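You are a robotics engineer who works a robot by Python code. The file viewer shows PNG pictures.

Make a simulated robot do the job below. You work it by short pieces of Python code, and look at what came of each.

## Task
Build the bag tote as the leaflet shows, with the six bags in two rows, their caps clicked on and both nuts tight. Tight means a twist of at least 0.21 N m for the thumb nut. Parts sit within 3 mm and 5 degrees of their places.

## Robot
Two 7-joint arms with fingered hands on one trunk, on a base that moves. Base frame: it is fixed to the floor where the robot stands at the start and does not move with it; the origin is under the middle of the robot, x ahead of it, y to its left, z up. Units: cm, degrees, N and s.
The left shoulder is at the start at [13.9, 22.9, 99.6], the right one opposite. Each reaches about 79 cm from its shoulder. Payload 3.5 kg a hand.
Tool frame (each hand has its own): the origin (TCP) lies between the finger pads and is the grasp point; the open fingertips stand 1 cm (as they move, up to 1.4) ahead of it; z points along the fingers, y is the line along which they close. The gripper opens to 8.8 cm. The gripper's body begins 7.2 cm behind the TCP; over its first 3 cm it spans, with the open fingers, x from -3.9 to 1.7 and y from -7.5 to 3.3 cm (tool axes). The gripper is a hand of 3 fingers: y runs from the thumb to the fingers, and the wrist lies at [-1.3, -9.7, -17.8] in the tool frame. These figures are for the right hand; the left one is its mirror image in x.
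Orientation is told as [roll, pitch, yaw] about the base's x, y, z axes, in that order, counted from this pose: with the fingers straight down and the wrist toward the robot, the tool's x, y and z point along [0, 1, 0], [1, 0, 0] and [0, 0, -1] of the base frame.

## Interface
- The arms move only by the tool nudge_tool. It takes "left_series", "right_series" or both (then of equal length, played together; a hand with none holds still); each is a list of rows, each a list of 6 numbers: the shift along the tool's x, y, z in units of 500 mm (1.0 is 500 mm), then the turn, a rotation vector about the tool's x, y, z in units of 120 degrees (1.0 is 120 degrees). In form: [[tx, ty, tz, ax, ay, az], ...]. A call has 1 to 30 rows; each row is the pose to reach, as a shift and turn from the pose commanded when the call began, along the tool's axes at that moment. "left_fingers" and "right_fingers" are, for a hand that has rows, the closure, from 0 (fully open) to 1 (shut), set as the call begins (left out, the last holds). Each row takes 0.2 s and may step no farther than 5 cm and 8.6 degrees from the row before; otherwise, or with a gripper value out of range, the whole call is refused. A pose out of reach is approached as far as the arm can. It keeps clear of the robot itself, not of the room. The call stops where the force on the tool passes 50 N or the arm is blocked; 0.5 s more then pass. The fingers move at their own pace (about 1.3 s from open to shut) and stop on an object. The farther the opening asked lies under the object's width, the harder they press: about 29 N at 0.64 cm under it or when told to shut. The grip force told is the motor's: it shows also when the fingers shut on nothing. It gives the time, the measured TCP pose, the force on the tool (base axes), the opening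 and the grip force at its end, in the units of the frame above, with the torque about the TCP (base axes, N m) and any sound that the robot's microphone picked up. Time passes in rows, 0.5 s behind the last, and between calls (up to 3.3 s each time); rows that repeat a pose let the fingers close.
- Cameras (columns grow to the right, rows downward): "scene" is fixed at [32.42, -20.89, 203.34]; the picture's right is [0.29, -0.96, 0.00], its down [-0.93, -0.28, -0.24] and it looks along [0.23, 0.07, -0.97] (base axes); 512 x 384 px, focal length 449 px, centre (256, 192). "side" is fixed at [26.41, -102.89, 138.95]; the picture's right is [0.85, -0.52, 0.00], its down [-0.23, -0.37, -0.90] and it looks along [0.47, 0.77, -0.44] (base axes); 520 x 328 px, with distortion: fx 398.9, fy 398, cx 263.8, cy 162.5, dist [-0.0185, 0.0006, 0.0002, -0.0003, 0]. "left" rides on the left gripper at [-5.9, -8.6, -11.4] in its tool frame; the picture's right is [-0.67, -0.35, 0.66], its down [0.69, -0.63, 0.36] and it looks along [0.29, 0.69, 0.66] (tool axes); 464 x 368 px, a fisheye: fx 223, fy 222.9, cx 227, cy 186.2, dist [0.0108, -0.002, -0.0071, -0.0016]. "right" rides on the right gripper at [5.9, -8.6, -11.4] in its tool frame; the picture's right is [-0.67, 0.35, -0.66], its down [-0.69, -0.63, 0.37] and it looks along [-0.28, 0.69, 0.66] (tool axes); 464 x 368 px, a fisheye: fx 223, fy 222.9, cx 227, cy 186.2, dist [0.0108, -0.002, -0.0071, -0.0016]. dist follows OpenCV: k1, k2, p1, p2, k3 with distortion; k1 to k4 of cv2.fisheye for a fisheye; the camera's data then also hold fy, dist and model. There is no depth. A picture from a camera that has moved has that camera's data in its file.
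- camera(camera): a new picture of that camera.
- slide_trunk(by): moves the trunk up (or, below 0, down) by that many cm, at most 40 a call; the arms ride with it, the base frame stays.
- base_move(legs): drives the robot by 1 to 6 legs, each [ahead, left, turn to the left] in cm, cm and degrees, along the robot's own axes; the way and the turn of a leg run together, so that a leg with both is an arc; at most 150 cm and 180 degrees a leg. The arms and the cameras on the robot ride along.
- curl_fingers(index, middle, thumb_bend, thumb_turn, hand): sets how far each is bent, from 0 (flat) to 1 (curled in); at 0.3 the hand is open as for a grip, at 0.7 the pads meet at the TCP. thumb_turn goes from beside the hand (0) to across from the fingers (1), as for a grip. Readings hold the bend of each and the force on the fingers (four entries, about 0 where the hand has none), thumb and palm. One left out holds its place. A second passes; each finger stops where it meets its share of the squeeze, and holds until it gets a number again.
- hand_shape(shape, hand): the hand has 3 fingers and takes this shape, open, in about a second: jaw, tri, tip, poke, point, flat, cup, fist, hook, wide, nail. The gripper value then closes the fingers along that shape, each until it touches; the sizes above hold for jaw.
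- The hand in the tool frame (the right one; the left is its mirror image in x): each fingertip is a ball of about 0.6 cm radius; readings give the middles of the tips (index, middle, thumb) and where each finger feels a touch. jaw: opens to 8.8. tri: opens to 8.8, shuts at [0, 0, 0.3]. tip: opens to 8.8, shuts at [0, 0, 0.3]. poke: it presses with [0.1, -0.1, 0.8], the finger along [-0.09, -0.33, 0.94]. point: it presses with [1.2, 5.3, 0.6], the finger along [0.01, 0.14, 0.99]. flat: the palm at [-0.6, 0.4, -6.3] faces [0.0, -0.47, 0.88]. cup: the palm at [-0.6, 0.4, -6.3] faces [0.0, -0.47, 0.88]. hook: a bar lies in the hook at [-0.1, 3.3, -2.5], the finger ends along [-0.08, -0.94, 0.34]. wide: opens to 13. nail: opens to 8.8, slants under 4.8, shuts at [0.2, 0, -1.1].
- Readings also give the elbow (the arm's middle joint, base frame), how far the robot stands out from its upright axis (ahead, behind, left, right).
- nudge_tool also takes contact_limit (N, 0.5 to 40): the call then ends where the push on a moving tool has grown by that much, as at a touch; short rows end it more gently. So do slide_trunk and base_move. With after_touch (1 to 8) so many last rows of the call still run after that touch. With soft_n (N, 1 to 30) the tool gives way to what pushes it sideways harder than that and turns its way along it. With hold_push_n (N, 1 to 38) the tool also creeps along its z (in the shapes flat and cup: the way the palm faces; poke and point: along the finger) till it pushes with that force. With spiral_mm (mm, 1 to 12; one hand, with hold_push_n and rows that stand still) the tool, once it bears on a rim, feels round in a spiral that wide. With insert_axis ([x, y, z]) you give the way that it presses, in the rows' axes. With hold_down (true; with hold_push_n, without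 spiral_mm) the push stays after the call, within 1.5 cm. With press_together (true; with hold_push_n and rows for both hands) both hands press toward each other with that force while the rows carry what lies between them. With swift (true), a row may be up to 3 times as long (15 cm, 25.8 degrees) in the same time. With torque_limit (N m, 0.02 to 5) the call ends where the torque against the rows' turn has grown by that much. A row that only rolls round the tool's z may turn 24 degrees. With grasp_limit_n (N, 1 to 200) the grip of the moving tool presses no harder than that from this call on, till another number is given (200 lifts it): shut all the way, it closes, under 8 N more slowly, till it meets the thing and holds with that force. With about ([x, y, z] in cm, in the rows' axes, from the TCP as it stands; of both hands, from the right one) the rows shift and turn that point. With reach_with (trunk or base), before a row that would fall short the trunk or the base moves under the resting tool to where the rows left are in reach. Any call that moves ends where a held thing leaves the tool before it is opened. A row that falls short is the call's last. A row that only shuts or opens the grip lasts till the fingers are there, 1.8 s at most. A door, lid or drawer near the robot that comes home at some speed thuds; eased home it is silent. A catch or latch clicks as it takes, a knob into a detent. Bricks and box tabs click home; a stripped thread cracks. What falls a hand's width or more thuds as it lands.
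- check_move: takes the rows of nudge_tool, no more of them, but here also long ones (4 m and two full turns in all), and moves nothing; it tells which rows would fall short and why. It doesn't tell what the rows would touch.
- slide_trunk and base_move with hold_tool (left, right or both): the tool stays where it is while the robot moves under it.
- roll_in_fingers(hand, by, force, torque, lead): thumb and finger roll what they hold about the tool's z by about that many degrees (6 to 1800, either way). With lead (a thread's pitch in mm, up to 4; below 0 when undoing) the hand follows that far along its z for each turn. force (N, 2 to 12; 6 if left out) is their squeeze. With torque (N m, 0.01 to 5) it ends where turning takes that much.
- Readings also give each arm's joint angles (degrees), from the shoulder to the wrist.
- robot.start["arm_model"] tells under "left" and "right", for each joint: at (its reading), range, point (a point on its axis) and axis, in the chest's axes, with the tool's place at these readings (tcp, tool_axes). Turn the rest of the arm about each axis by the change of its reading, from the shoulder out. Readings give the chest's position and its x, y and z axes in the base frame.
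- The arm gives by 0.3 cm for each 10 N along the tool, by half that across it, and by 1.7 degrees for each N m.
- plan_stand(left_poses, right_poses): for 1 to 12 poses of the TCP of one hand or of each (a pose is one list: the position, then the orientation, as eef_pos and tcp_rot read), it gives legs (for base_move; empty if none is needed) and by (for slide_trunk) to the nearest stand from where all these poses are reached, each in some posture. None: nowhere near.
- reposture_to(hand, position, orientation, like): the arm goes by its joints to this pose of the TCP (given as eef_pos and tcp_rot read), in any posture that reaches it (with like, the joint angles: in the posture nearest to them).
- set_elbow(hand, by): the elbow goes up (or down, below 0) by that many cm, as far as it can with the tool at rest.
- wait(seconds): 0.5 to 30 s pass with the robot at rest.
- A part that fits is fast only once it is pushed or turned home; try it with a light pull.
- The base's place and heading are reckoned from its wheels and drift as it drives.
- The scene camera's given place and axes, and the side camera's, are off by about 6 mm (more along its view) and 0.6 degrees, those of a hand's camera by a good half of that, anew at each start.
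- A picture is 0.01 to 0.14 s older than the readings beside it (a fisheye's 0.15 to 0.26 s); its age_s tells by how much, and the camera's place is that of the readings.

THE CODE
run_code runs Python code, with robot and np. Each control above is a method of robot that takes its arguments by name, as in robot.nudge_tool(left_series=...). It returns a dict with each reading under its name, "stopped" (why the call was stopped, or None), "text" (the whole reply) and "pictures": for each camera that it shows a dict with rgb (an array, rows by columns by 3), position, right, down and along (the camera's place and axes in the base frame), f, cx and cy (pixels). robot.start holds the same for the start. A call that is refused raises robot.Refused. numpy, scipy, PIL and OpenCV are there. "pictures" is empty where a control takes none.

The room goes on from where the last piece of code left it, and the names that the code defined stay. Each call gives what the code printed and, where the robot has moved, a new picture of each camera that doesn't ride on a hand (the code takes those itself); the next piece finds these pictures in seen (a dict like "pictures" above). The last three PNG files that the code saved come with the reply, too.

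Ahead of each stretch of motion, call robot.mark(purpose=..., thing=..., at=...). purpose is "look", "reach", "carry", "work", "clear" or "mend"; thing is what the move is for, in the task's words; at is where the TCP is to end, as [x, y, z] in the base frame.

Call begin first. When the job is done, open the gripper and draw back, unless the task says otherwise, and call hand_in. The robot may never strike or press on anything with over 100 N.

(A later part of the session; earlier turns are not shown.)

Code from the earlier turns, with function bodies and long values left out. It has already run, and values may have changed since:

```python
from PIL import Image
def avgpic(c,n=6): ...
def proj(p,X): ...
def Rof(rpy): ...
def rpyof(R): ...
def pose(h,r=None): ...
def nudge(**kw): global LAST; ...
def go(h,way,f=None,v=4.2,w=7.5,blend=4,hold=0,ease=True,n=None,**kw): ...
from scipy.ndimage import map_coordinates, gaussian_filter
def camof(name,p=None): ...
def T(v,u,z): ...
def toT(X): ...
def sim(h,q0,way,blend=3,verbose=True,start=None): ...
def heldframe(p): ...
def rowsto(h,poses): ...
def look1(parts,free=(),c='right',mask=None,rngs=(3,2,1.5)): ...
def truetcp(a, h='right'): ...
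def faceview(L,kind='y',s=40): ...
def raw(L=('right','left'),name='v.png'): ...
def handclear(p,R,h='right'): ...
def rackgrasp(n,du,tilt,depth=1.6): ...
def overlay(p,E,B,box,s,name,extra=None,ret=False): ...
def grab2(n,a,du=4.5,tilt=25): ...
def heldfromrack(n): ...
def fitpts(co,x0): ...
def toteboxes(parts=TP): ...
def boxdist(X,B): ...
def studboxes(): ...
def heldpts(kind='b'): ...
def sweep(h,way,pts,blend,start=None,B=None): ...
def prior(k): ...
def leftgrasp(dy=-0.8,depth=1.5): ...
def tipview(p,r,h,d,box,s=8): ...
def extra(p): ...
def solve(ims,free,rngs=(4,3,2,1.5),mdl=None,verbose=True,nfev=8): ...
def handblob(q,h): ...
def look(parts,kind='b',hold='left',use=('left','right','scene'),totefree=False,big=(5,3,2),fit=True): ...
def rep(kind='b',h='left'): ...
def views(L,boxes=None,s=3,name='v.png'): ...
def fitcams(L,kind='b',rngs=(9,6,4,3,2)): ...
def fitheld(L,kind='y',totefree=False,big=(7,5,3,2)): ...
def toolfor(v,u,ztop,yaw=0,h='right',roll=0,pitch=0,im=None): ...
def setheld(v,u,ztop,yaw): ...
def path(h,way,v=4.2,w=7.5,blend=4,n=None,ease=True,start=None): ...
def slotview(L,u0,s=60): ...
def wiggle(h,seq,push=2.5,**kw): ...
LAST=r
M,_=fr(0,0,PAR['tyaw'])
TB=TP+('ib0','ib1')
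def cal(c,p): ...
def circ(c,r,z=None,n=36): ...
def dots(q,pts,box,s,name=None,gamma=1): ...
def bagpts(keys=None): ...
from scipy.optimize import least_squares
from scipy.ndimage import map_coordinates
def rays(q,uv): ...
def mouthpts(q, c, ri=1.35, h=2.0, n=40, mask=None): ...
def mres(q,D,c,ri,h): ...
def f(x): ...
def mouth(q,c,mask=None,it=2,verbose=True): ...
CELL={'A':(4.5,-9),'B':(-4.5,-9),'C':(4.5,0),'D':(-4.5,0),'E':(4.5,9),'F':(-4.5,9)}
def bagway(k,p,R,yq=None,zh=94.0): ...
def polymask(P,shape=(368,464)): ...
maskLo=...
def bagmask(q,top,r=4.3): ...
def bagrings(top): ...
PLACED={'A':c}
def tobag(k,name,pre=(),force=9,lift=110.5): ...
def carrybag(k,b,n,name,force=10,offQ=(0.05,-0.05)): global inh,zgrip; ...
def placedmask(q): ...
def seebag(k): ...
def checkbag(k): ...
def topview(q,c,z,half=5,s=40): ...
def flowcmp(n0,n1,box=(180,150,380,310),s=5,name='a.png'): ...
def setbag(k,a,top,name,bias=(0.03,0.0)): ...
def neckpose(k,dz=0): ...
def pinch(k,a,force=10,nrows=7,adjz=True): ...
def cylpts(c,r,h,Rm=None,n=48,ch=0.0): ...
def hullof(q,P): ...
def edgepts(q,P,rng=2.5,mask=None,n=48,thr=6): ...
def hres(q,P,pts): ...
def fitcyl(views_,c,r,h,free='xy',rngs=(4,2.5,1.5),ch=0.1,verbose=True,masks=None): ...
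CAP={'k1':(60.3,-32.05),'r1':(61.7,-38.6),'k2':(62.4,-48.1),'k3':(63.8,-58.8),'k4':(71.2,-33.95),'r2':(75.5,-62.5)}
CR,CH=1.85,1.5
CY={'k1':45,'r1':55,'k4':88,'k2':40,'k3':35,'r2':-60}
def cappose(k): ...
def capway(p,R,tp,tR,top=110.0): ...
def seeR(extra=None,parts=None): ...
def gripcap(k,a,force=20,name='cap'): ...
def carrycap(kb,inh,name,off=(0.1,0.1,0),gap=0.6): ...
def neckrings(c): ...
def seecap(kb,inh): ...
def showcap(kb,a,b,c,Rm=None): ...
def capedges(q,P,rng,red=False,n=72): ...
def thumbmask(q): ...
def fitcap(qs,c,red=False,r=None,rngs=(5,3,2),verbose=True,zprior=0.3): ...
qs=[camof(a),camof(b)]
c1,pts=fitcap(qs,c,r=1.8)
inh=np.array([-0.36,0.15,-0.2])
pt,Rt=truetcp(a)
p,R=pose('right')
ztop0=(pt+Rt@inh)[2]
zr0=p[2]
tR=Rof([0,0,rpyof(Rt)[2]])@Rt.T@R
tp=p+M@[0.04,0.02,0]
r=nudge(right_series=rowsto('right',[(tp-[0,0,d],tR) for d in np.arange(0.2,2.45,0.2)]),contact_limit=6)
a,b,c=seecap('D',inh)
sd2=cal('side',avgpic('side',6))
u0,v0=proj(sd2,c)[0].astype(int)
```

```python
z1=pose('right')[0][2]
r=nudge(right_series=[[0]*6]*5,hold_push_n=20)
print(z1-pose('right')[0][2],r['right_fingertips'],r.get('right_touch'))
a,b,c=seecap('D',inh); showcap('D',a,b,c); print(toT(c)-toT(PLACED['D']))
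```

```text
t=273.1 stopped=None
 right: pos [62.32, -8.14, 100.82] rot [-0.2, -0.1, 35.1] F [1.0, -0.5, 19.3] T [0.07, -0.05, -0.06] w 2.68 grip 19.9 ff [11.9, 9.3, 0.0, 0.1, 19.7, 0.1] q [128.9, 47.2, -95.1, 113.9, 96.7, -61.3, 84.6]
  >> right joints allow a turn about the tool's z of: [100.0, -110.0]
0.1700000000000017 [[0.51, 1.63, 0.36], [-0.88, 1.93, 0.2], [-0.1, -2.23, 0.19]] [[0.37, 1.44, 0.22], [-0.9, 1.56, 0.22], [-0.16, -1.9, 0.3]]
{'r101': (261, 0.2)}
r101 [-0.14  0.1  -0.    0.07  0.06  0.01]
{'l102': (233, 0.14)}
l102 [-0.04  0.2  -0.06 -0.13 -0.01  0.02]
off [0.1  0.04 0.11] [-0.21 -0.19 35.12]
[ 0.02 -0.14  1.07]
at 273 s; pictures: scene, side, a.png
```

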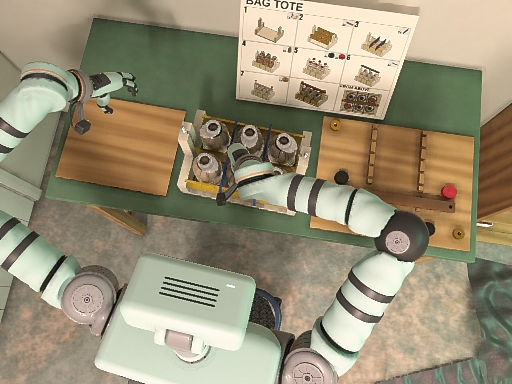

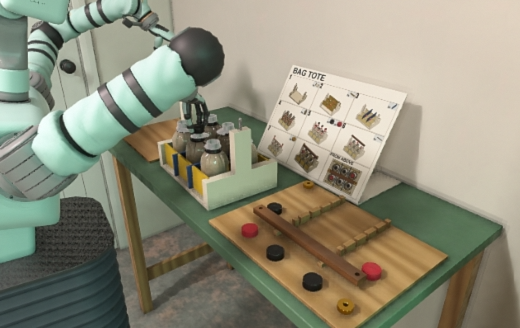

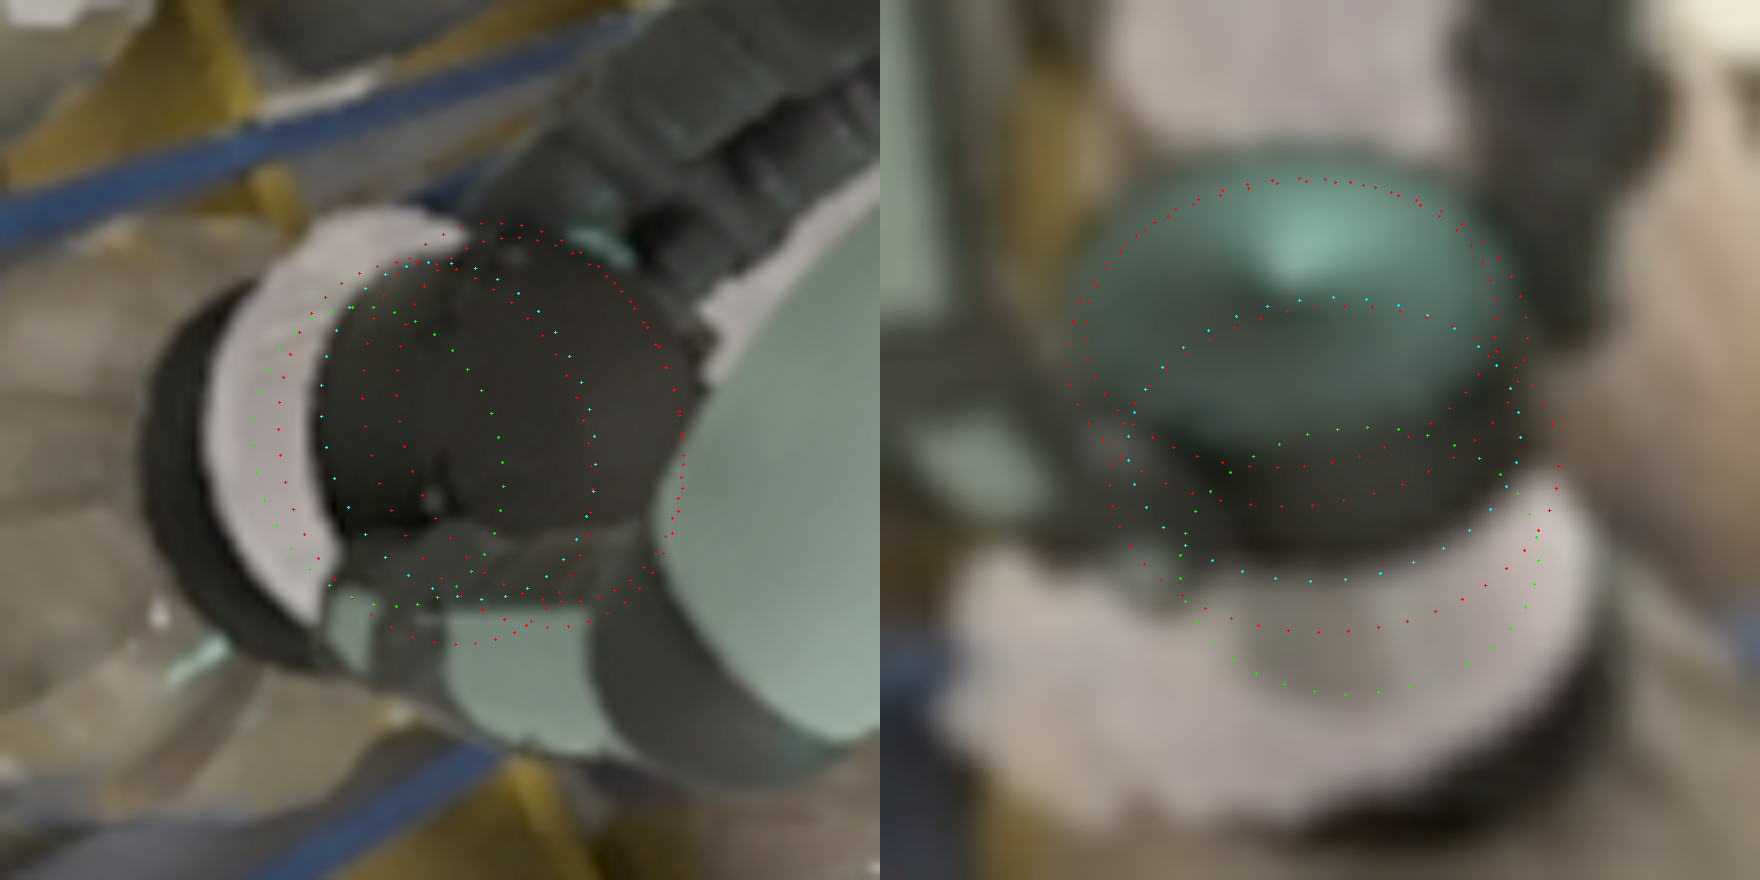

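```python
p1=pose('right')[0]
r=nudge(right_series=[[0]*6]*5,hold_push_n=30,spiral_mm=3,grasp_limit_n=30)
print(pose('right')[0]-p1,r['right_fingertips'],r.get('right_touch'))
a,b,c=seecap('D',inh); showcap('D',a,b,c); print(toT(c)-toT(PLACED['D']))
```

```text
t=280.1 stopped=stopped in row 5 (right hand): it sank and bears again, or is held from two sides; the commanded pose is now the measured one
 right: pos [62.16, -7.83, 99.74] rot [-2.6, 2.5, 36.3] F [-1.2, -0.4, 5.4] T [-0.02, -0.05, 0.01] w 2.43 grip 29.1 ff [18.0, 11.2, 0.1, 0.0, 27.6, 0.0] q [129.1, 44.7, -95.6, 112.4, 99.0, -63.3, 82.7]
  >> right joints allow a turn about the tool's z of: [90.0, -110.0] | the right tool went since the first touch: [-0.14, 0.28, -1.13] | heard: snap | stopped in row 5 (right hand): it sank and bears again, or is held from two sides; the commanded pose is now the measured one
[-0.16  0.31 -1.08] [[0.4, 1.62, 0.2], [-0.98, 1.9, 0.19], [-0.2, -2.24, 0.2]] [[0.29, 1.42, 0.27], [-1.07, 1.6, 0.25], [-0.28, -1.82, 0.27]]
{'r103': (275, 0.25)}
r103 [-0.12 -0.02  0.15  0.19  0.04  0.01]
{'l104': (235, 0.13)}
l104 [-0.11  0.15 -0.1  -0.01 -0.05 -0.09]
off [-0.05 -0.12  0.16] [-2.55  2.35 36.4 ]
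[ 0.04  0.35 -0.05]
at 280 s; pictures: scene, side, a.png
```

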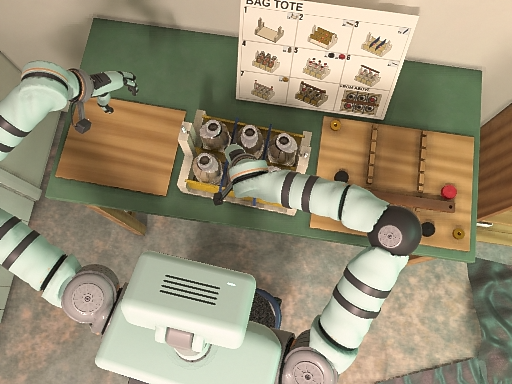

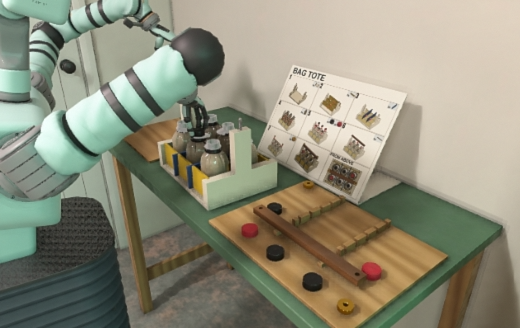

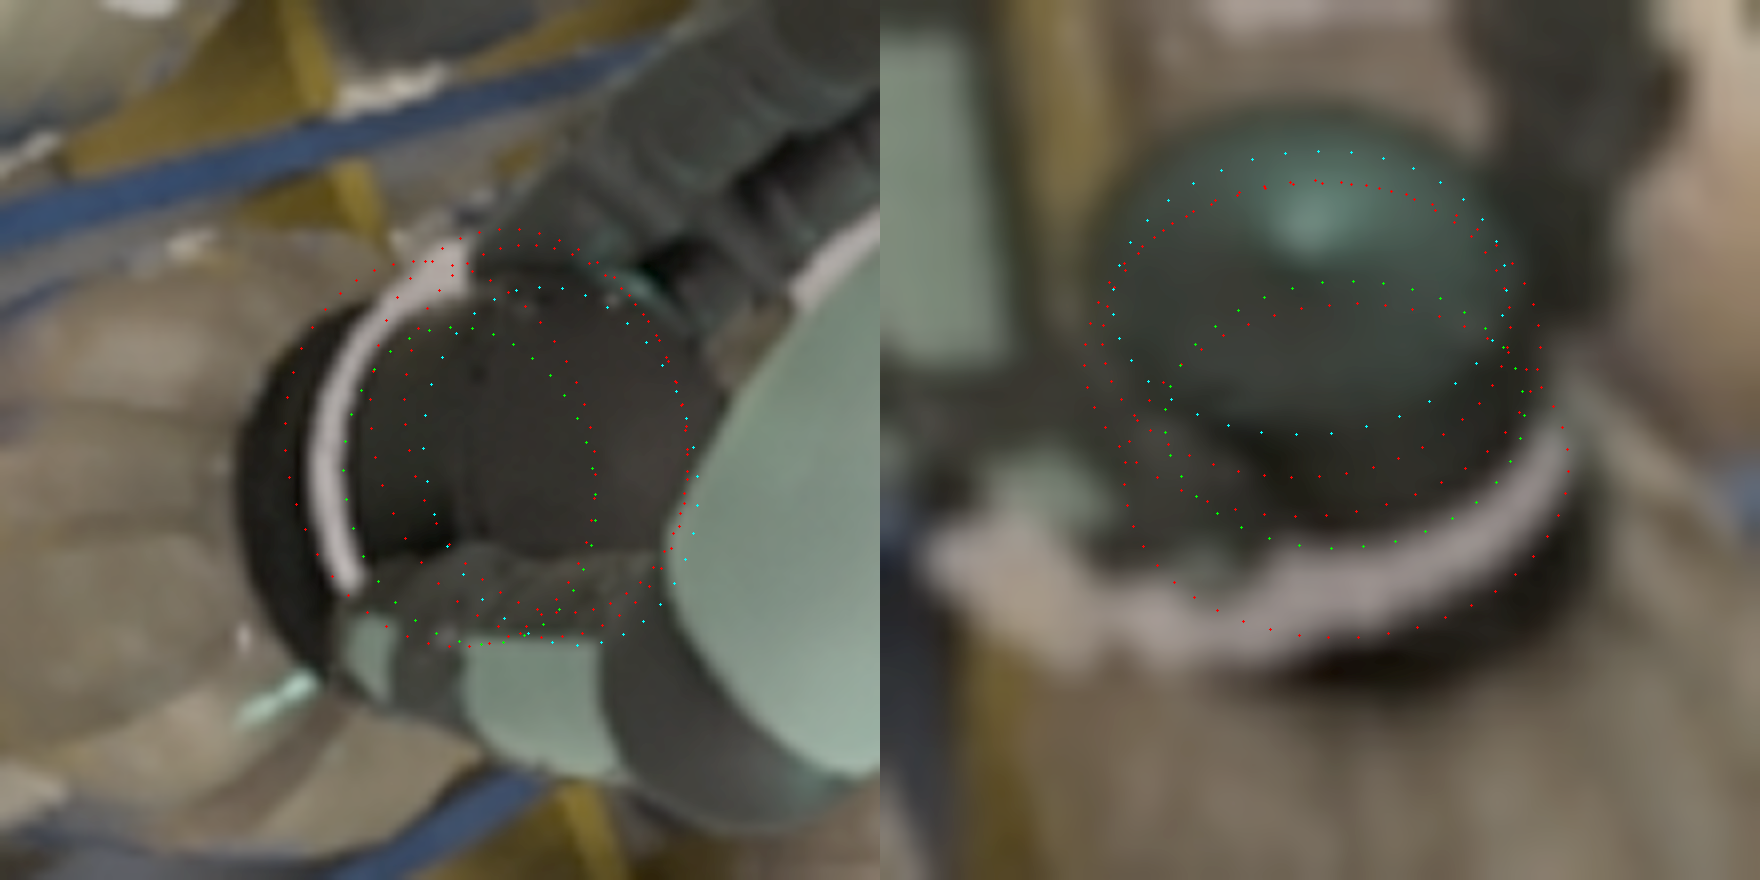

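```python
flowcmp('l98','l104',box=(345,50,420,125),s=13,name='b.png')
qs=[camof(a),camof(b)]
sd2=cal('side',avgpic('side',6))
for t in (0.2,0.3):
    c1=PLACED['D']+[0,0,t]
    u0,v0=proj(sd2,c1)[0].astype(int); _=dots(sd2,[cylpts(c1,CR,CH,ch=0.2),circ(c1,2.05,97.5)],(u0-20,v0-15,u0+20,v0+20),22,'c.png')
showcap('D',a,b,PLACED['D']+[0,0,0.25])
```

```text
at 280 s; pictures: b.png, c.png, a.png
```

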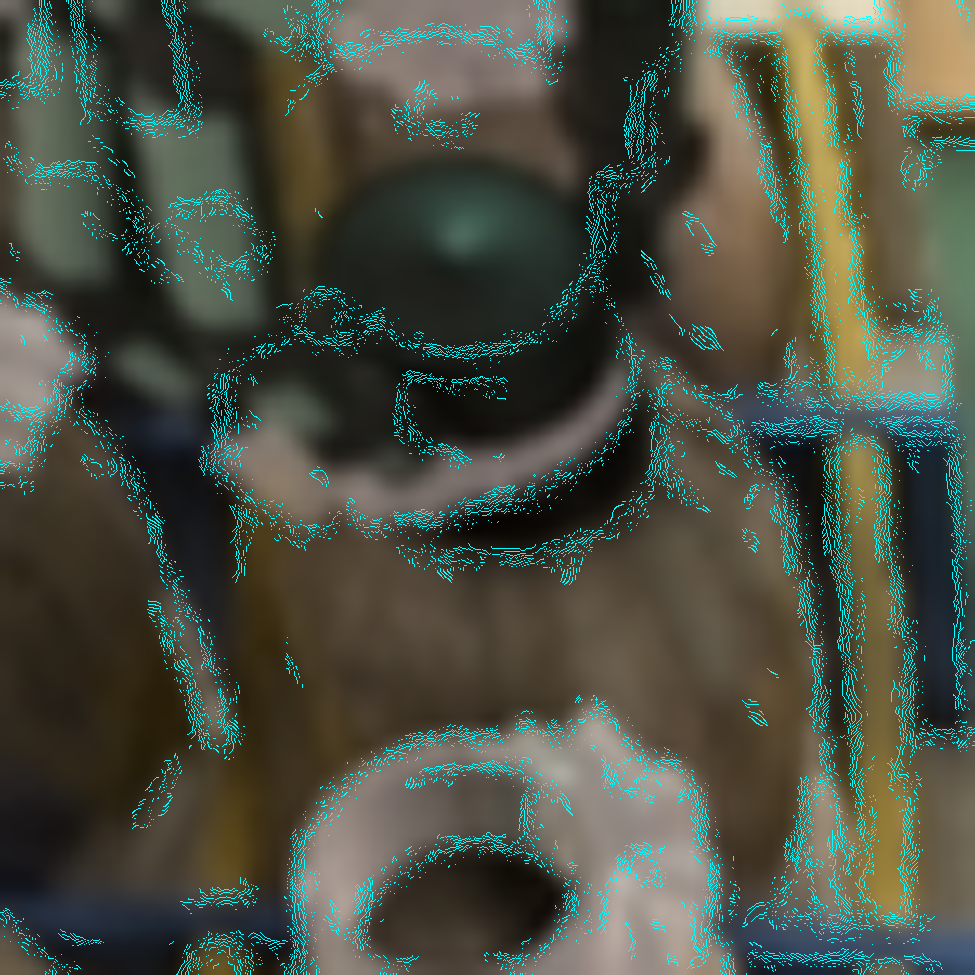

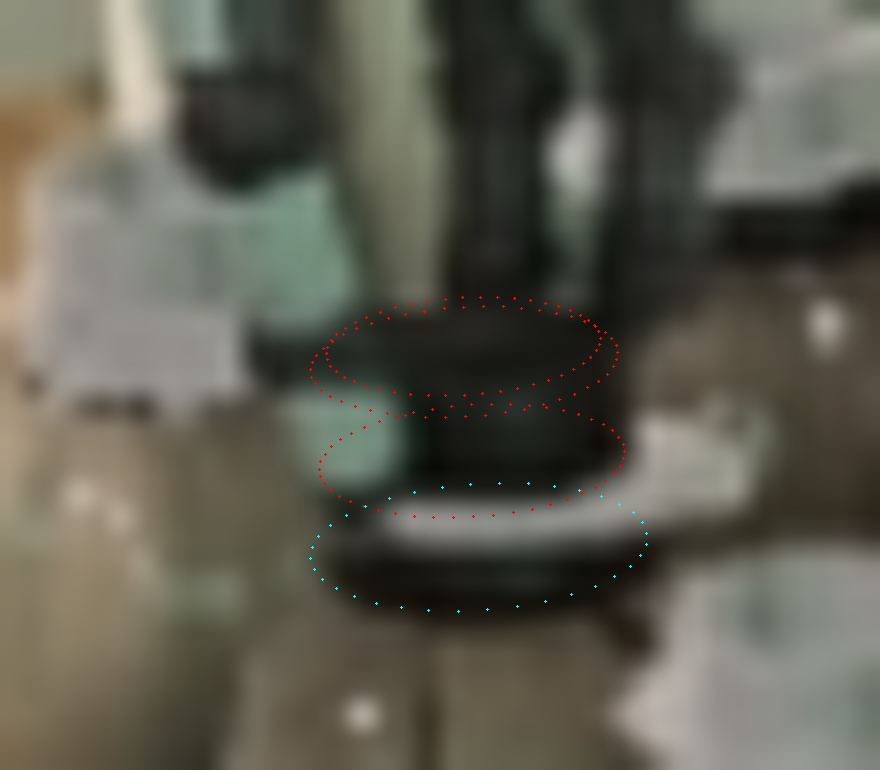

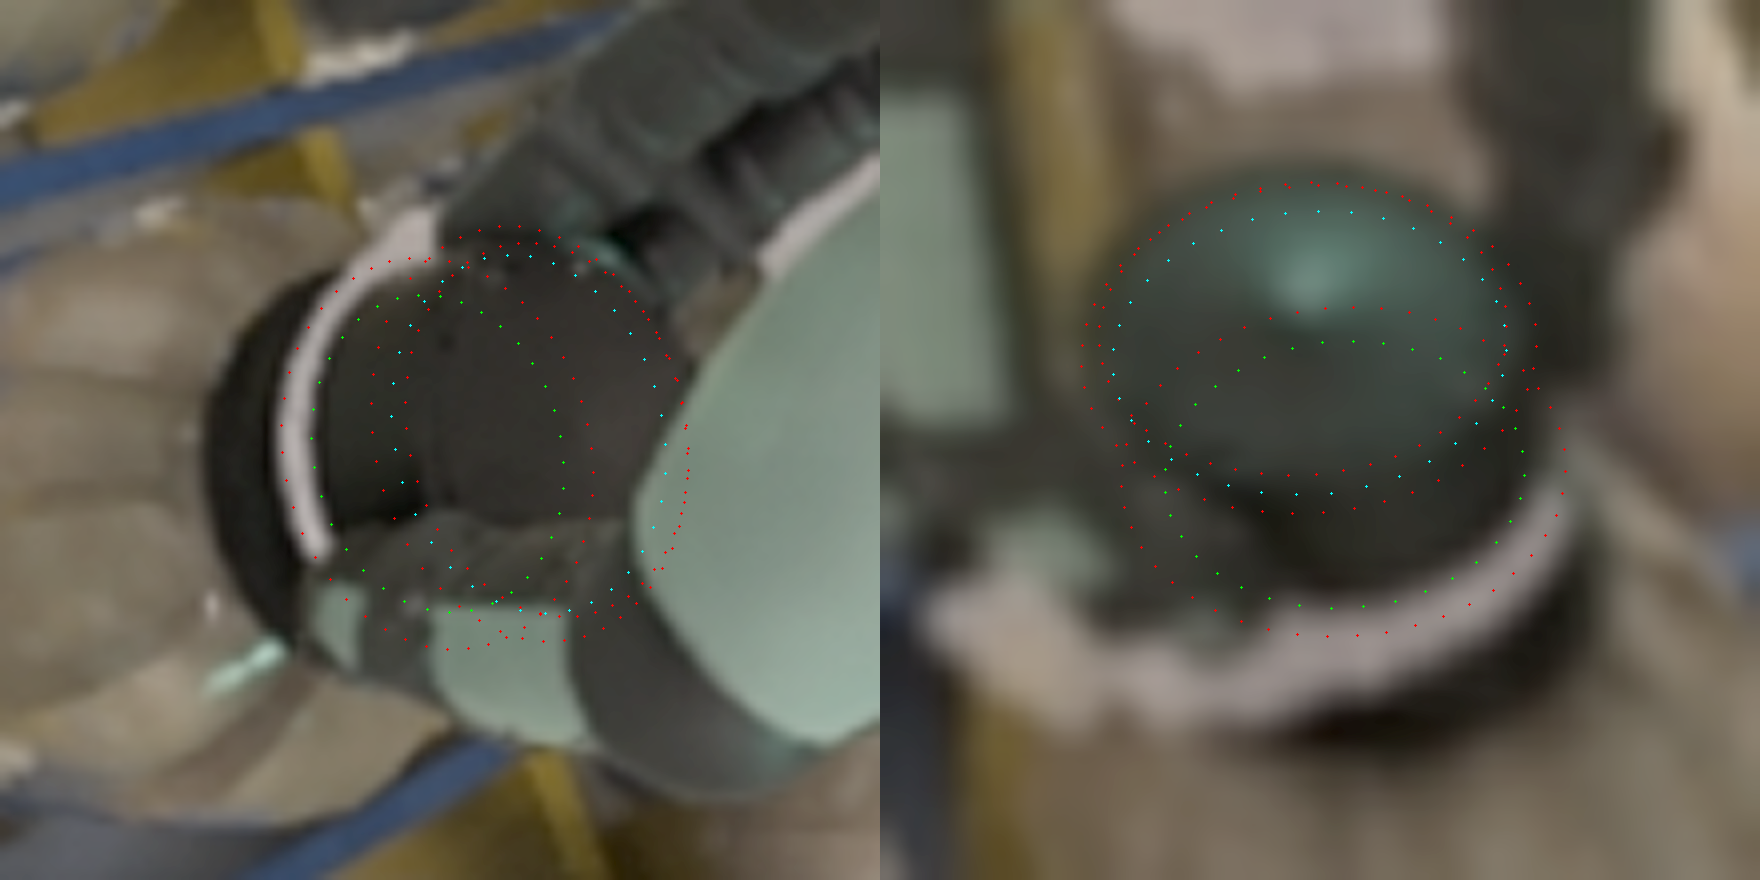

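```python
def anchor(kb,a):
    # the bag's neck and foot in the tool frame, while it stands where it was measured
    pt,Rt=truetcp(a); return Rt.T@(PLACED[kb]-pt), Rt.T@(PLACED[kb]-[0,0,13.7]-pt)
def pullcheck(kb,a,name):
    global anc
    anc=anchor(kb,a); p,R=pose('right'); v,u=CELL[kb]; d=T(v+0.04,u,0)-PLACED[kb]; d[2]=0
    if np.linalg.norm(d)<0.12: d*=0
    robot.mark(purpose='work',thing=name,at=list(p+d))
    r=nudge(right_series=rowsto('right',[(p+[0,0,0.3],R),(p+[0,0,0.55]+d*0.5,R),(p+[0,0,0.6]+d,R),(p+[0,0,0.6]+d,R),(p+[0,0,0.6]+d,R)]))
    a=seeR(); pt,Rt=truetcp(a); print('neck',toT(pt+Rt@anc[0]),'foot',toT(pt+Rt@anc[1]),r['right_fingertips'])
    return a
a0=a; a=pullcheck('D',a,'black cap')
flowcmp(a0,a,box=(110,180,270,300),s=7,name='a.png')
```

```text
t=281.1 stopped=None
 right: pos [62.22, -8.21, 99.88] rot [-2.6, 2.7, 36.3] F [0.6, 0.5, -2.7] T [-0.01, -0.04, 0.0] w 2.4 grip 28.7 ff [17.2, 10.7, 0.0, 0.0, 24.7, 0.1] q [129.2, 45.5, -95.5, 112.7, 99.6, -63.4, 82.0]
  >> right joints allow a turn about the tool's z of: [90.0, -100.0]
{'r105': (271, 0.24)}
r105 [-0.06  0.03  0.08  0.04  0.14  0.03]
neck [ -4.5   -0.16 100.06] foot [-4.53 -0.21 86.36] [[0.4, 1.62, 0.2], [-0.95, 2.0, 0.36], [-0.21, -2.13, 0.23]]
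at 281 s; pictures: scene, side, a.png
```

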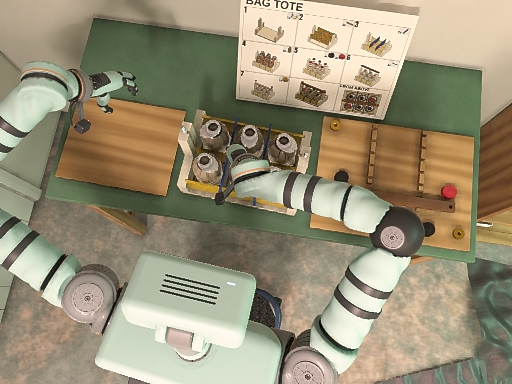

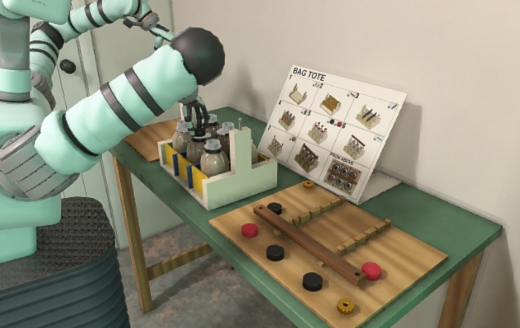

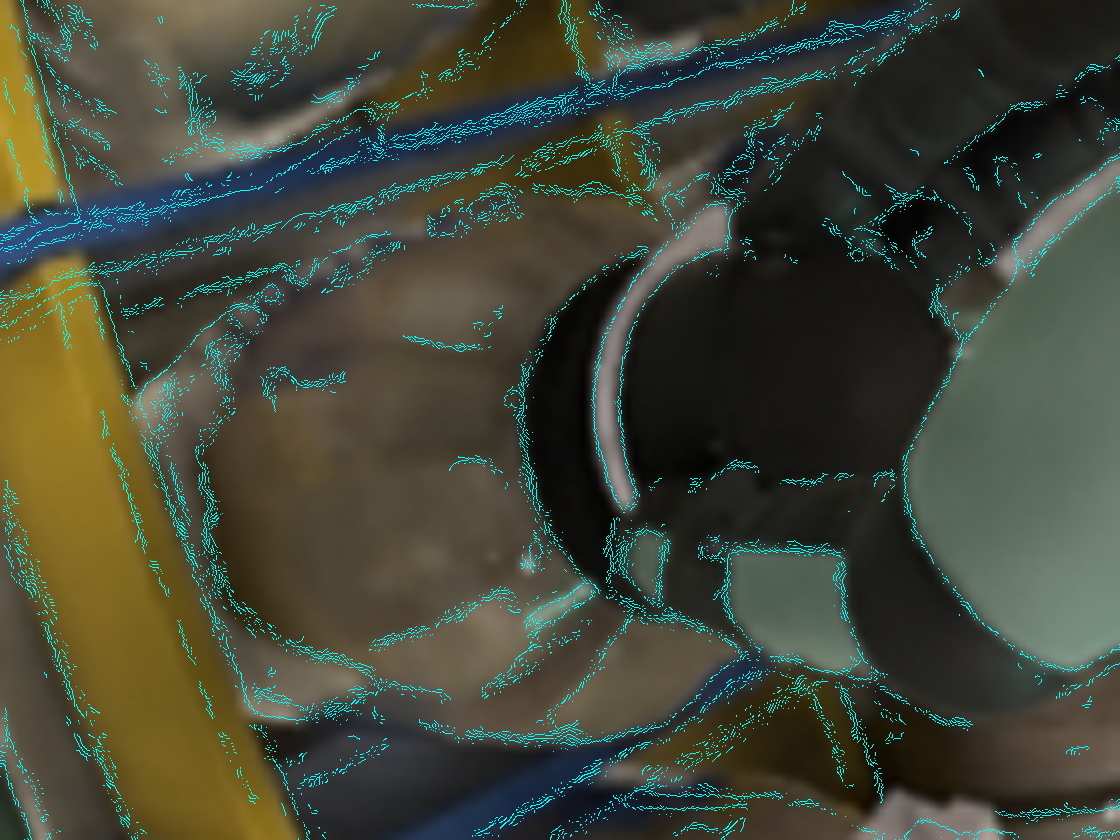

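```python
CAPPED={}
def setdown(kb,a,gain=0.6):
    pt,Rt=truetcp(a); p,R=pose('right'); v,u=CELL[kb]; foot=pt+Rt@anc[1]; d=T(v+0.04,u,0)-foot; d[2]=0
    d*=gain if np.linalg.norm(d)>0.12 else 0
    r=nudge(right_series=rowsto('right',[(p+d-[0,0,x],R) for x in np.arange(0.0,foot[2]-86.13+0.5,0.15)]),contact_limit=2.5)
    a=seeR(); pt,Rt=truetcp(a); n=pt+Rt@anc[0]; print('down: neck',toT(n),'foot',toT(pt+Rt@anc[1])); PLACED[kb]=np.r_[(pt+Rt@anc[1])[:2],99.84]
def tocap(k,name,f=0.36,off=(0.2,0.05,0.0)):
    p,R=pose('right'); g,Rg=cappose(k); g=g+off
    way=capway(p,R,g+[0,0,1.8],Rg,top=111)
    sim('right',LAST['right_joint angles'],way,blend=7)
    robot.mark(purpose='reach',thing=name,at=list(g))
    rows=path('right',way,blend=7)
    r=nudge(right_series=[[0.0]*6]+rows+[rows[-1]],right_fingers=f)
    a=seeR(); return a
def checkcaps(keys,t=0.35):
    sc=cal('scene',avgpic('scene',5)); sd_=cal('side',avgpic('side',5))
    q0=cal('left',avgpic('left',1)); b=look1(TB+('leaf','tray'),c='left',mask=maskLo|placedmask(q0)|handblob(q0,'right')); q2=camof(b); ims=[]
    for k in keys:
        red=k in 'AF'; c=PLACED[k]+[0,0,t]
        for rg in (2.5,1.5):
            pts=[capedges(q,cylpts(c,CR,1.35,ch=0.2),rg,red) for q in (sc,q2)]
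            s=least_squares(lambda v:np.concatenate([hres(q,cylpts(np.r_[v[:2],c[2]],v[2],1.35,ch=0.2),p) for q,p in zip((sc,q2),pts)]+[[(v[2]-1.8)*5]]),np.r_[c[:2],1.8],loss='cauchy',f_scale=0.3,diff_step=1e-5); c=np.r_[s.x[:2],c[2]]
        e=toT(c)[:2]-CELL[k]; print(k,'cap at',toT(c),'err',e,round(float(np.hypot(*e)),2),'r',round(s.x[2],2),[len(p) for p in pts]); CAPPED[k]=c
        row=[]
        for q,hw in ((sc,14),(q2,20),(sd_,14)):
            u0,v0=proj(q,c-[0,0,0.7])[0].astype(int); u0=int(np.clip(u0,hw,q['rgb'].shape[1]-hw)); v0=int(np.clip(v0,hw,q['rgb'].shape[0]-hw)); row.append(dots(q,[cylpts(c,CR,1.35,ch=0.2,n=24)],(u0-hw,v0-hw,u0+hw,v0+hw),140//hw,gamma=0.7))
        ims.append(np.vstack(row))
    Image.fromarray(np.hstack(ims)).save('b.png')
setdown('D',a)
a=tocap('r1','red cap')
checkcaps('D'); raw(('right',))
```

```text
t=282.6 stopped=stopped in row 5 (right hand): the force on the tool changed by as much as was asked; the commanded pose now lies on the row's line, as far along as the tool got
 right: pos [62.24, -8.14, 99.87] rot [-2.6, 2.7, 36.3] F [-1.1, -1.0, 1.0] T [0.0, -0.05, 0.05] w 2.4 grip 29.2 ff [17.1, 10.8, 0.0, 0.0, 25.5, 0.1] q [129.0, 45.2, -95.5, 112.5, 99.4, -63.4, 82.1]
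  >> right joints allow a turn about the tool's z of: [90.0, -100.0] | stopped in row 5 (right hand): the force on the tool changed by as much as was asked; the commanded pose now lies on the row's line, as far along as the tool got
{'r106': (270, 0.23)}
r106 [-0.1  -0.06  0.04  0.14  0.05 -0.07]
down: neck [ -4.52   0.04 100.07] foot [-4.56 -0.01 86.36]
[ 93.  97. -95. 122. 118. -38. -12.] elbow [ 34.8  -62.88 117.17] min clear [26.1 20.7 17.5 16.5] margin 19
t=288.4 stopped=None
 right: pos [61.35, -38.37, 88.48] rot [0.1, 0.1, 55.0] F [-0.1, 0.6, 0.9] T [0.01, 0.01, 0.03] w 5.9 grip 0.0 ff [0.0, 0.0, 0.0, 0.0, 0.0, 0.0] q [93.0, 96.6, -94.0, 121.6, 117.8, -37.9, -11.6]
  >> right joints allow a turn about the tool's z of: [10.0, -80.0]
{'r107': (166, 0.24)}
r107 [-0.19  0.14 -0.29 -0.09 -0.01  0.18]
{'l108': (269, 0.15)}
l108 [-0.07  0.12 -0.1  -0.09 -0.01 -0.05]
D cap at [ -4.65  -0.02 100.19] err [-0.15 -0.02] 0.15 r 1.87 [40, 36]
at 288 s; pictures: scene, side, b.png, v.png
```

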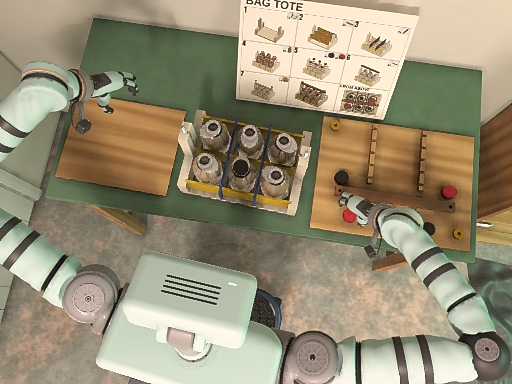

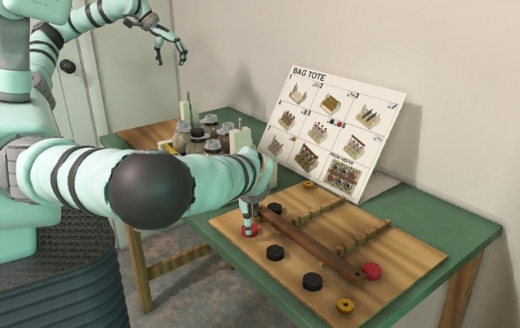

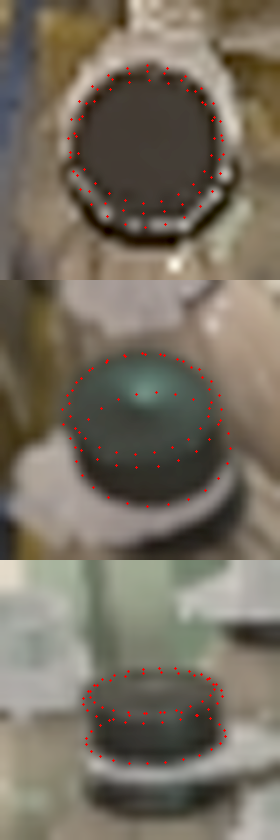

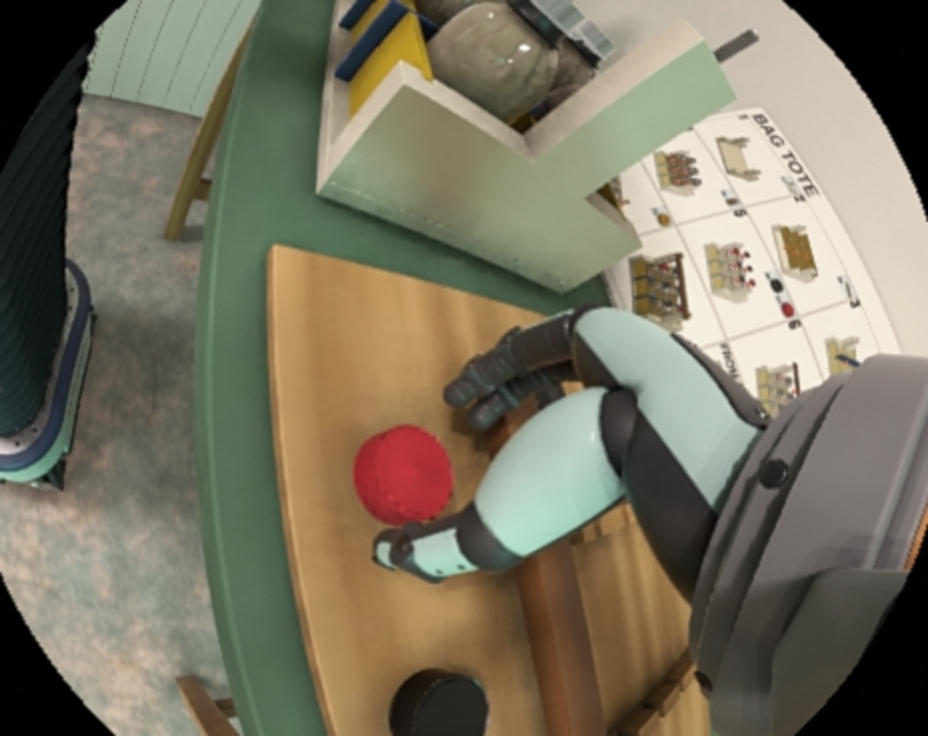

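```python
def tipcircle(r=None,h='right'):
    t=np.array((r or LAST)[h+'_fingertips'])[:,:2]; A=2*(t[1:]-t[0]); b=(t[1:]**2).sum(1)-(t[0]**2).sum(); c=np.linalg.solve(A,b); return np.r_[c,np.linalg.norm(t[0]-c)]
ZC=86.9
def gripcap(k,a,force=25,f=0.41):
    q=camof(a); pt,Rt=truetcp(a); p,R=pose('right')
    x=fitcyl([q],CAP[k],CR,CH,ch=0.2,verbose=False); c=np.array([x['x'],x['y'],87.12]); print('cap',c,c-CAP[k],'in tool',Rt.T@(c-pt))
    Rg=Rof([0,0,CY[k]]); g=np.r_[c[:2],ZC]-Rg@[0.08,0.0,0]+(p-pt); D=Rg@Rt.T
    r=go('right',[(g+[0,0,1.0],D@R),(g,D@R)],f=f,v=1.0,blend=0.4,contact_limit=4)
    if r['stopped']: raw(); return
    a0=seeR(); pt,Rt=truetcp(a0); print('before closing, in tool',Rt.T@(c-pt))
    r=nudge(right_series=[[0]*6]*3,right_fingers=1.0,grasp_limit_n=force); print(r['right_fingertips'],r.get('right_touch'),tipcircle())
    a=seeR(); q=camof(a); pt,Rt=truetcp(a); print('tcp',pt,rpyof(Rt),'cap as before in tool',Rt.T@(c-pt))
    dots(q,[cylpts(c,CR,CH,ch=0.2),pt+np.array(r['right_fingertips'])@Rt.T],(150,170,280,290),8,'a.png',gamma=0.7)
    return a,c
a,c=gripcap('r1',a)
```

```text
cap [ 61.26 -38.6   87.12] [-0.03 -0.02  0.  ] in tool [-0.18  0.14  1.36]
t=290.1 stopped=None
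 right: pos [61.61, -38.39, 86.97] rot [0.1, 0.0, 55.0] F [0.4, 0.9, 0.2] T [0.0, 0.01, -0.03] w 5.26 grip 0.0 ff [0.1, 0.0, 0.1, 0.0, 0.1, 0.1] q [91.0, 95.2, -94.5, 120.5, 116.0, -35.6, -12.6]
  >> right joints allow a turn about the tool's z of: [0.0, -90.0]
{'r109': (162, 0.26)}
r109 [-0.14 -0.05 -0.27 -0.04  0.01  0.2 ]
before closing, in tool [-0.04 -0.16 -0.05]
t=291.8 stopped=None
 right: pos [61.6, -38.4, 86.98] rot [0.1, 0.1, 55.0] F [0.9, -0.4, 0.7] T [-0.01, 0.03, 0.03] w 2.95 grip 17.6 ff [9.7, 3.6, 0.0, 0.1, 13.5, 0.0] q [91.0, 95.2, -94.5, 120.5, 116.0, -35.6, -12.6]
  >> right joints allow a turn about the tool's z of: [0.0, -90.0]
[[0.43, 2.16, 0.25], [-1.01, 1.81, 0.27], [-0.17, -2.17, 0.11]] [[0.48, 1.78, 0.25], [-0.75, 1.63, 0.29], [-0.1, -1.77, 0.2]] [ 0.2  -0.01  2.19]
{'r110': (167, 0.26)}
r110 [-0.15  0.01 -0.29 -0.06  0.01  0.18]
tcp [ 61.3  -38.52  87.06] [ 0.19  0.08 54.84] cap as before in tool [-0.02 -0.09 -0.06]
at 292 s; pictures: scene, side, a.png
```

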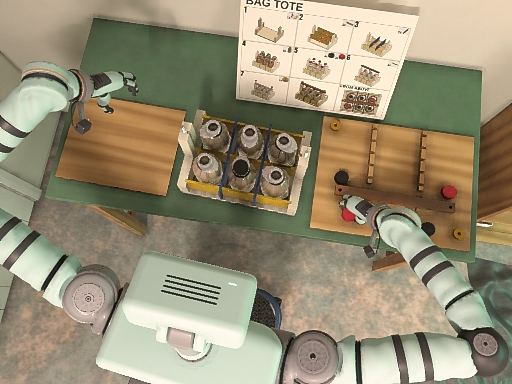

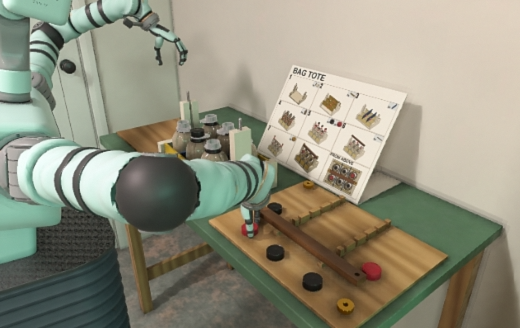

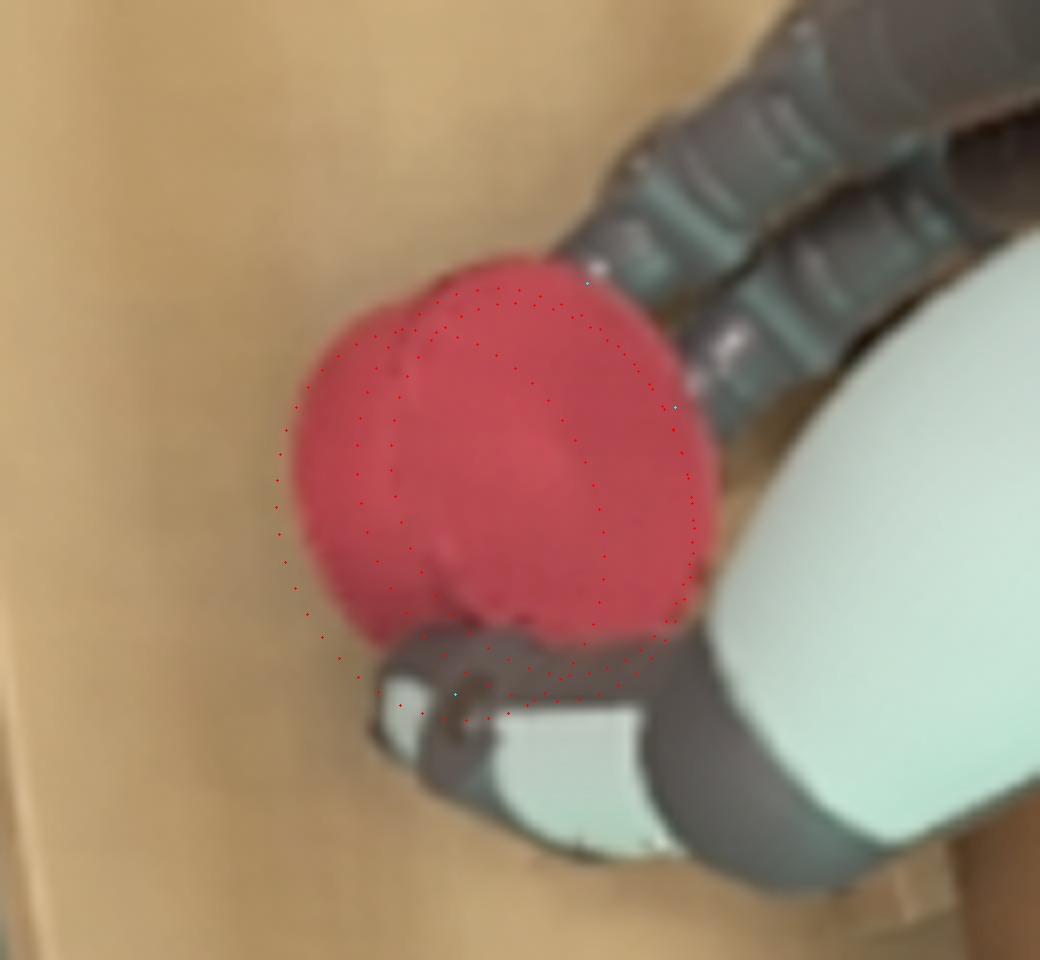

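```python
inh=np.array([0.0,0.25,-0.08])
carrycap('F',inh,'red cap',off=(0.0,-0.1,0.1),gap=0.5)
print(tipcircle())
a,b,c=seecap('F',inh); qs=[camof(a),camof(b)]; pt,Rt=truetcp(a)
c1,pts=fitcap(qs,c,red=True,r=1.83); print('rel neck',toT(c1)-toT(PLACED['F']),'in tool',Rt.T@(c1-pt)); showcap('F',a,b,c1)
```

```text
held clearance [12.1 12.1 12.1 12.1 12.1 12.2 12.5 13.  13.  13.  13.  13.  12.8 12.4 11.9 11.2 10.3  9.4  8.3  7.3  6.4  5.6  5.   4.7  4.6  4.7  5.2  5.9  6.8  7.8  8.8
  9.9 11.1 12.3 12.1 10.8  9.5  8.3  6.9  5.5  4.2  3.3  3.1  3.1  3.1] {'knuckle': 3.4, 'palm': 7.5, 'flange': 11.8, 'wrist': 16.3, 'cam': 12.9}
t=296.9 stopped=None
 right: pos [61.6, 0.14, 101.95] rot [0.1, -0.3, 12.1] F [-0.2, 0.3, -0.5] T [0.01, -0.02, -0.02] w 2.54 grip 17.6 ff [10.5, 2.9, 0.0, 0.0, 13.7, 0.0] q [141.1, 26.6, -99.3, 99.6, 107.8, -73.3, 114.7]
  >> right joints allow a turn about the tool's z of: [40.0, -140.0]
[[0.55, 2.08, 0.26], [-0.87, 1.76, 0.24], [-0.19, -2.11, 0.23]] [[0.57, 1.8, 0.31], [-0.66, 1.49, 0.29], [-0.07, -1.72, 0.23]] [48.29, -29.94, 129.67]
[ 0.28 -0.03  2.13]
{'r111': (212, 0.19)}
r111 [-0.27 -0.08  0.06  0.05  0.06 -0.05]
{'l112': (227, 0.13)}
l112 [ 0.03  0.2  -0.09 -0.13  0.02  0.01]
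off [ 0.03 -0.22  0.17] [ 0.05 -0.36 12.14]
cap [ -4.84   9.34 102.22] [13, 27] 0.09
rel neck [-0.2   0.38  2.38] in tool [ 0.33  0.13 -0.44]
at 297 s; pictures: scene, side, a.png
```

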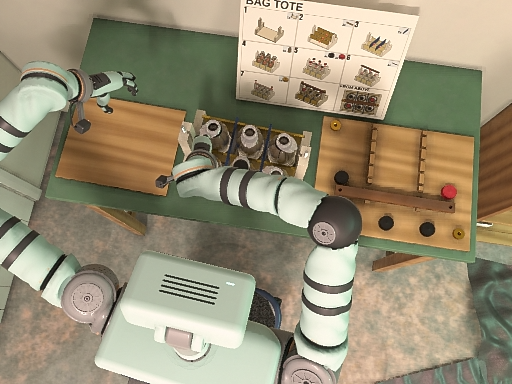

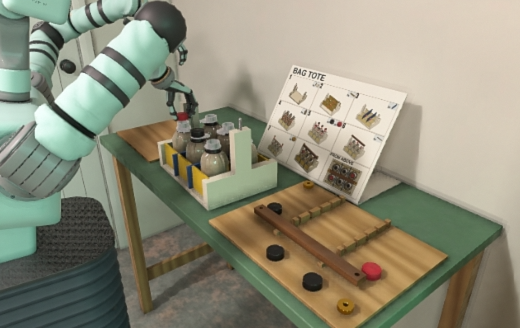

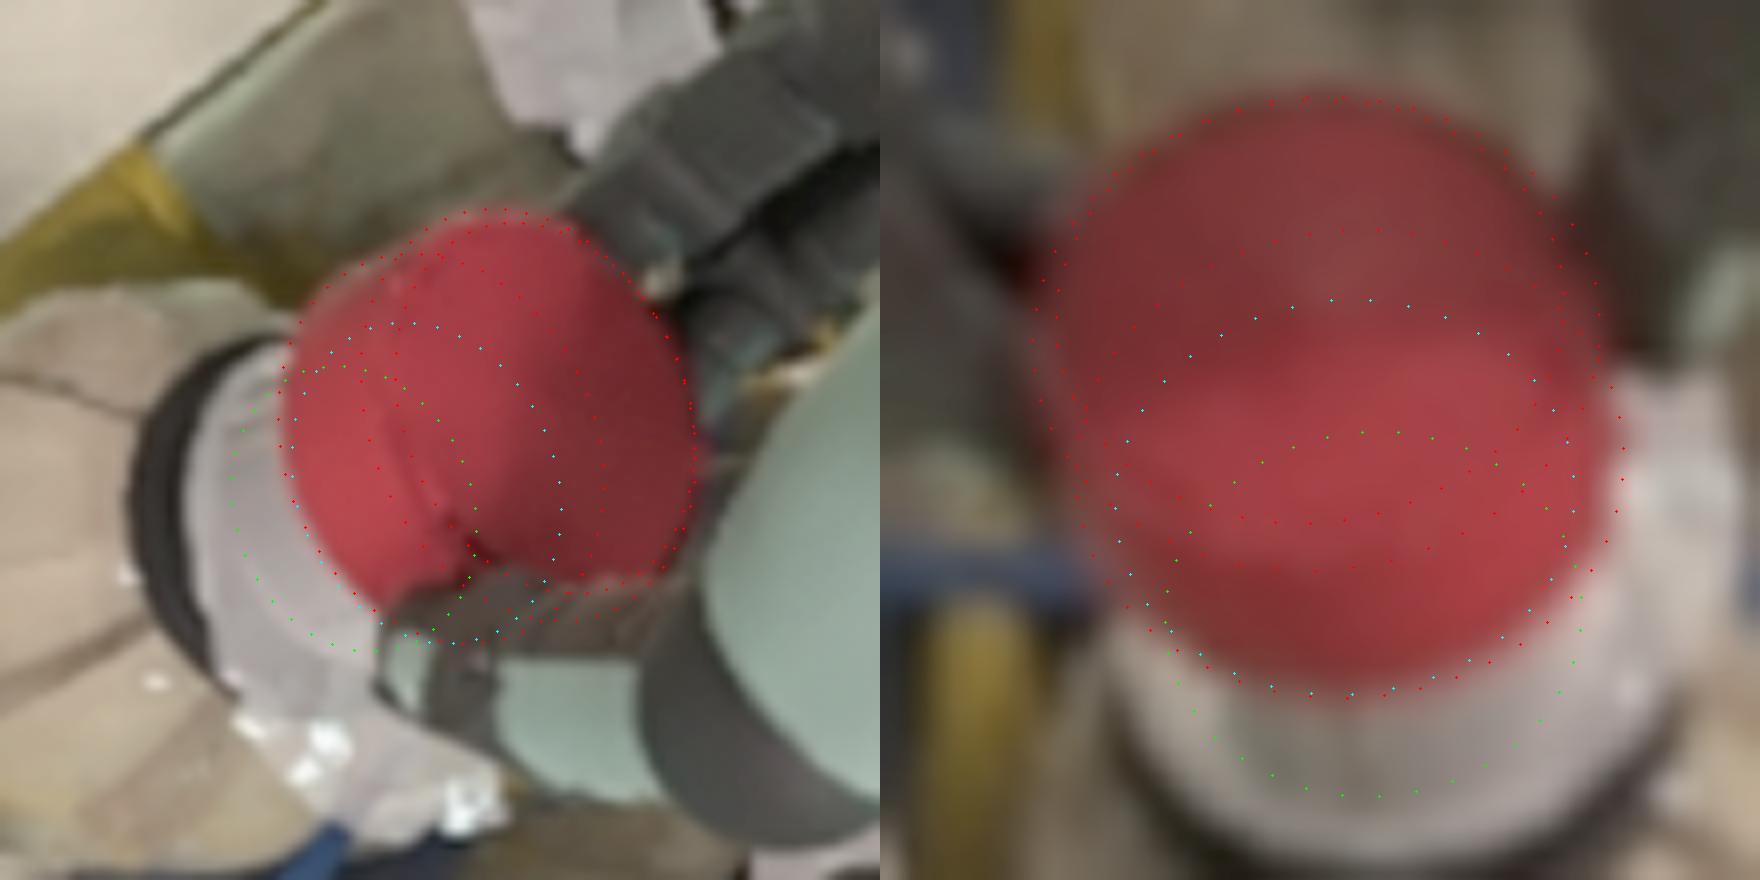

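```python
sd2=cal('side',avgpic('side',8))
c2,pts=fitcap(qs+[sd2],c1,red=True,r=1.83,rngs=(3,2)); print('rel neck',toT(c2)-toT(PLACED['F']),'in tool',Rt.T@(c2-pt))
u0,v0=proj(sd2,c2)[0].astype(int); _=dots(sd2,[cylpts(c2,CR,CH,ch=0.2)]+neckrings(PLACED['F'])+[cylpts(CAPPED['D'],CR,1.35,ch=0.2)],(u0-15,v0-12,u0+30,v0+30),22,'c.png')
```

```text
cap [ -4.83   9.32 102.18] [14, 27, 34] 0.11
rel neck [-0.18  0.36  2.34] in tool [ 0.31  0.14 -0.4 ]
at 297 s; pictures: c.png
```

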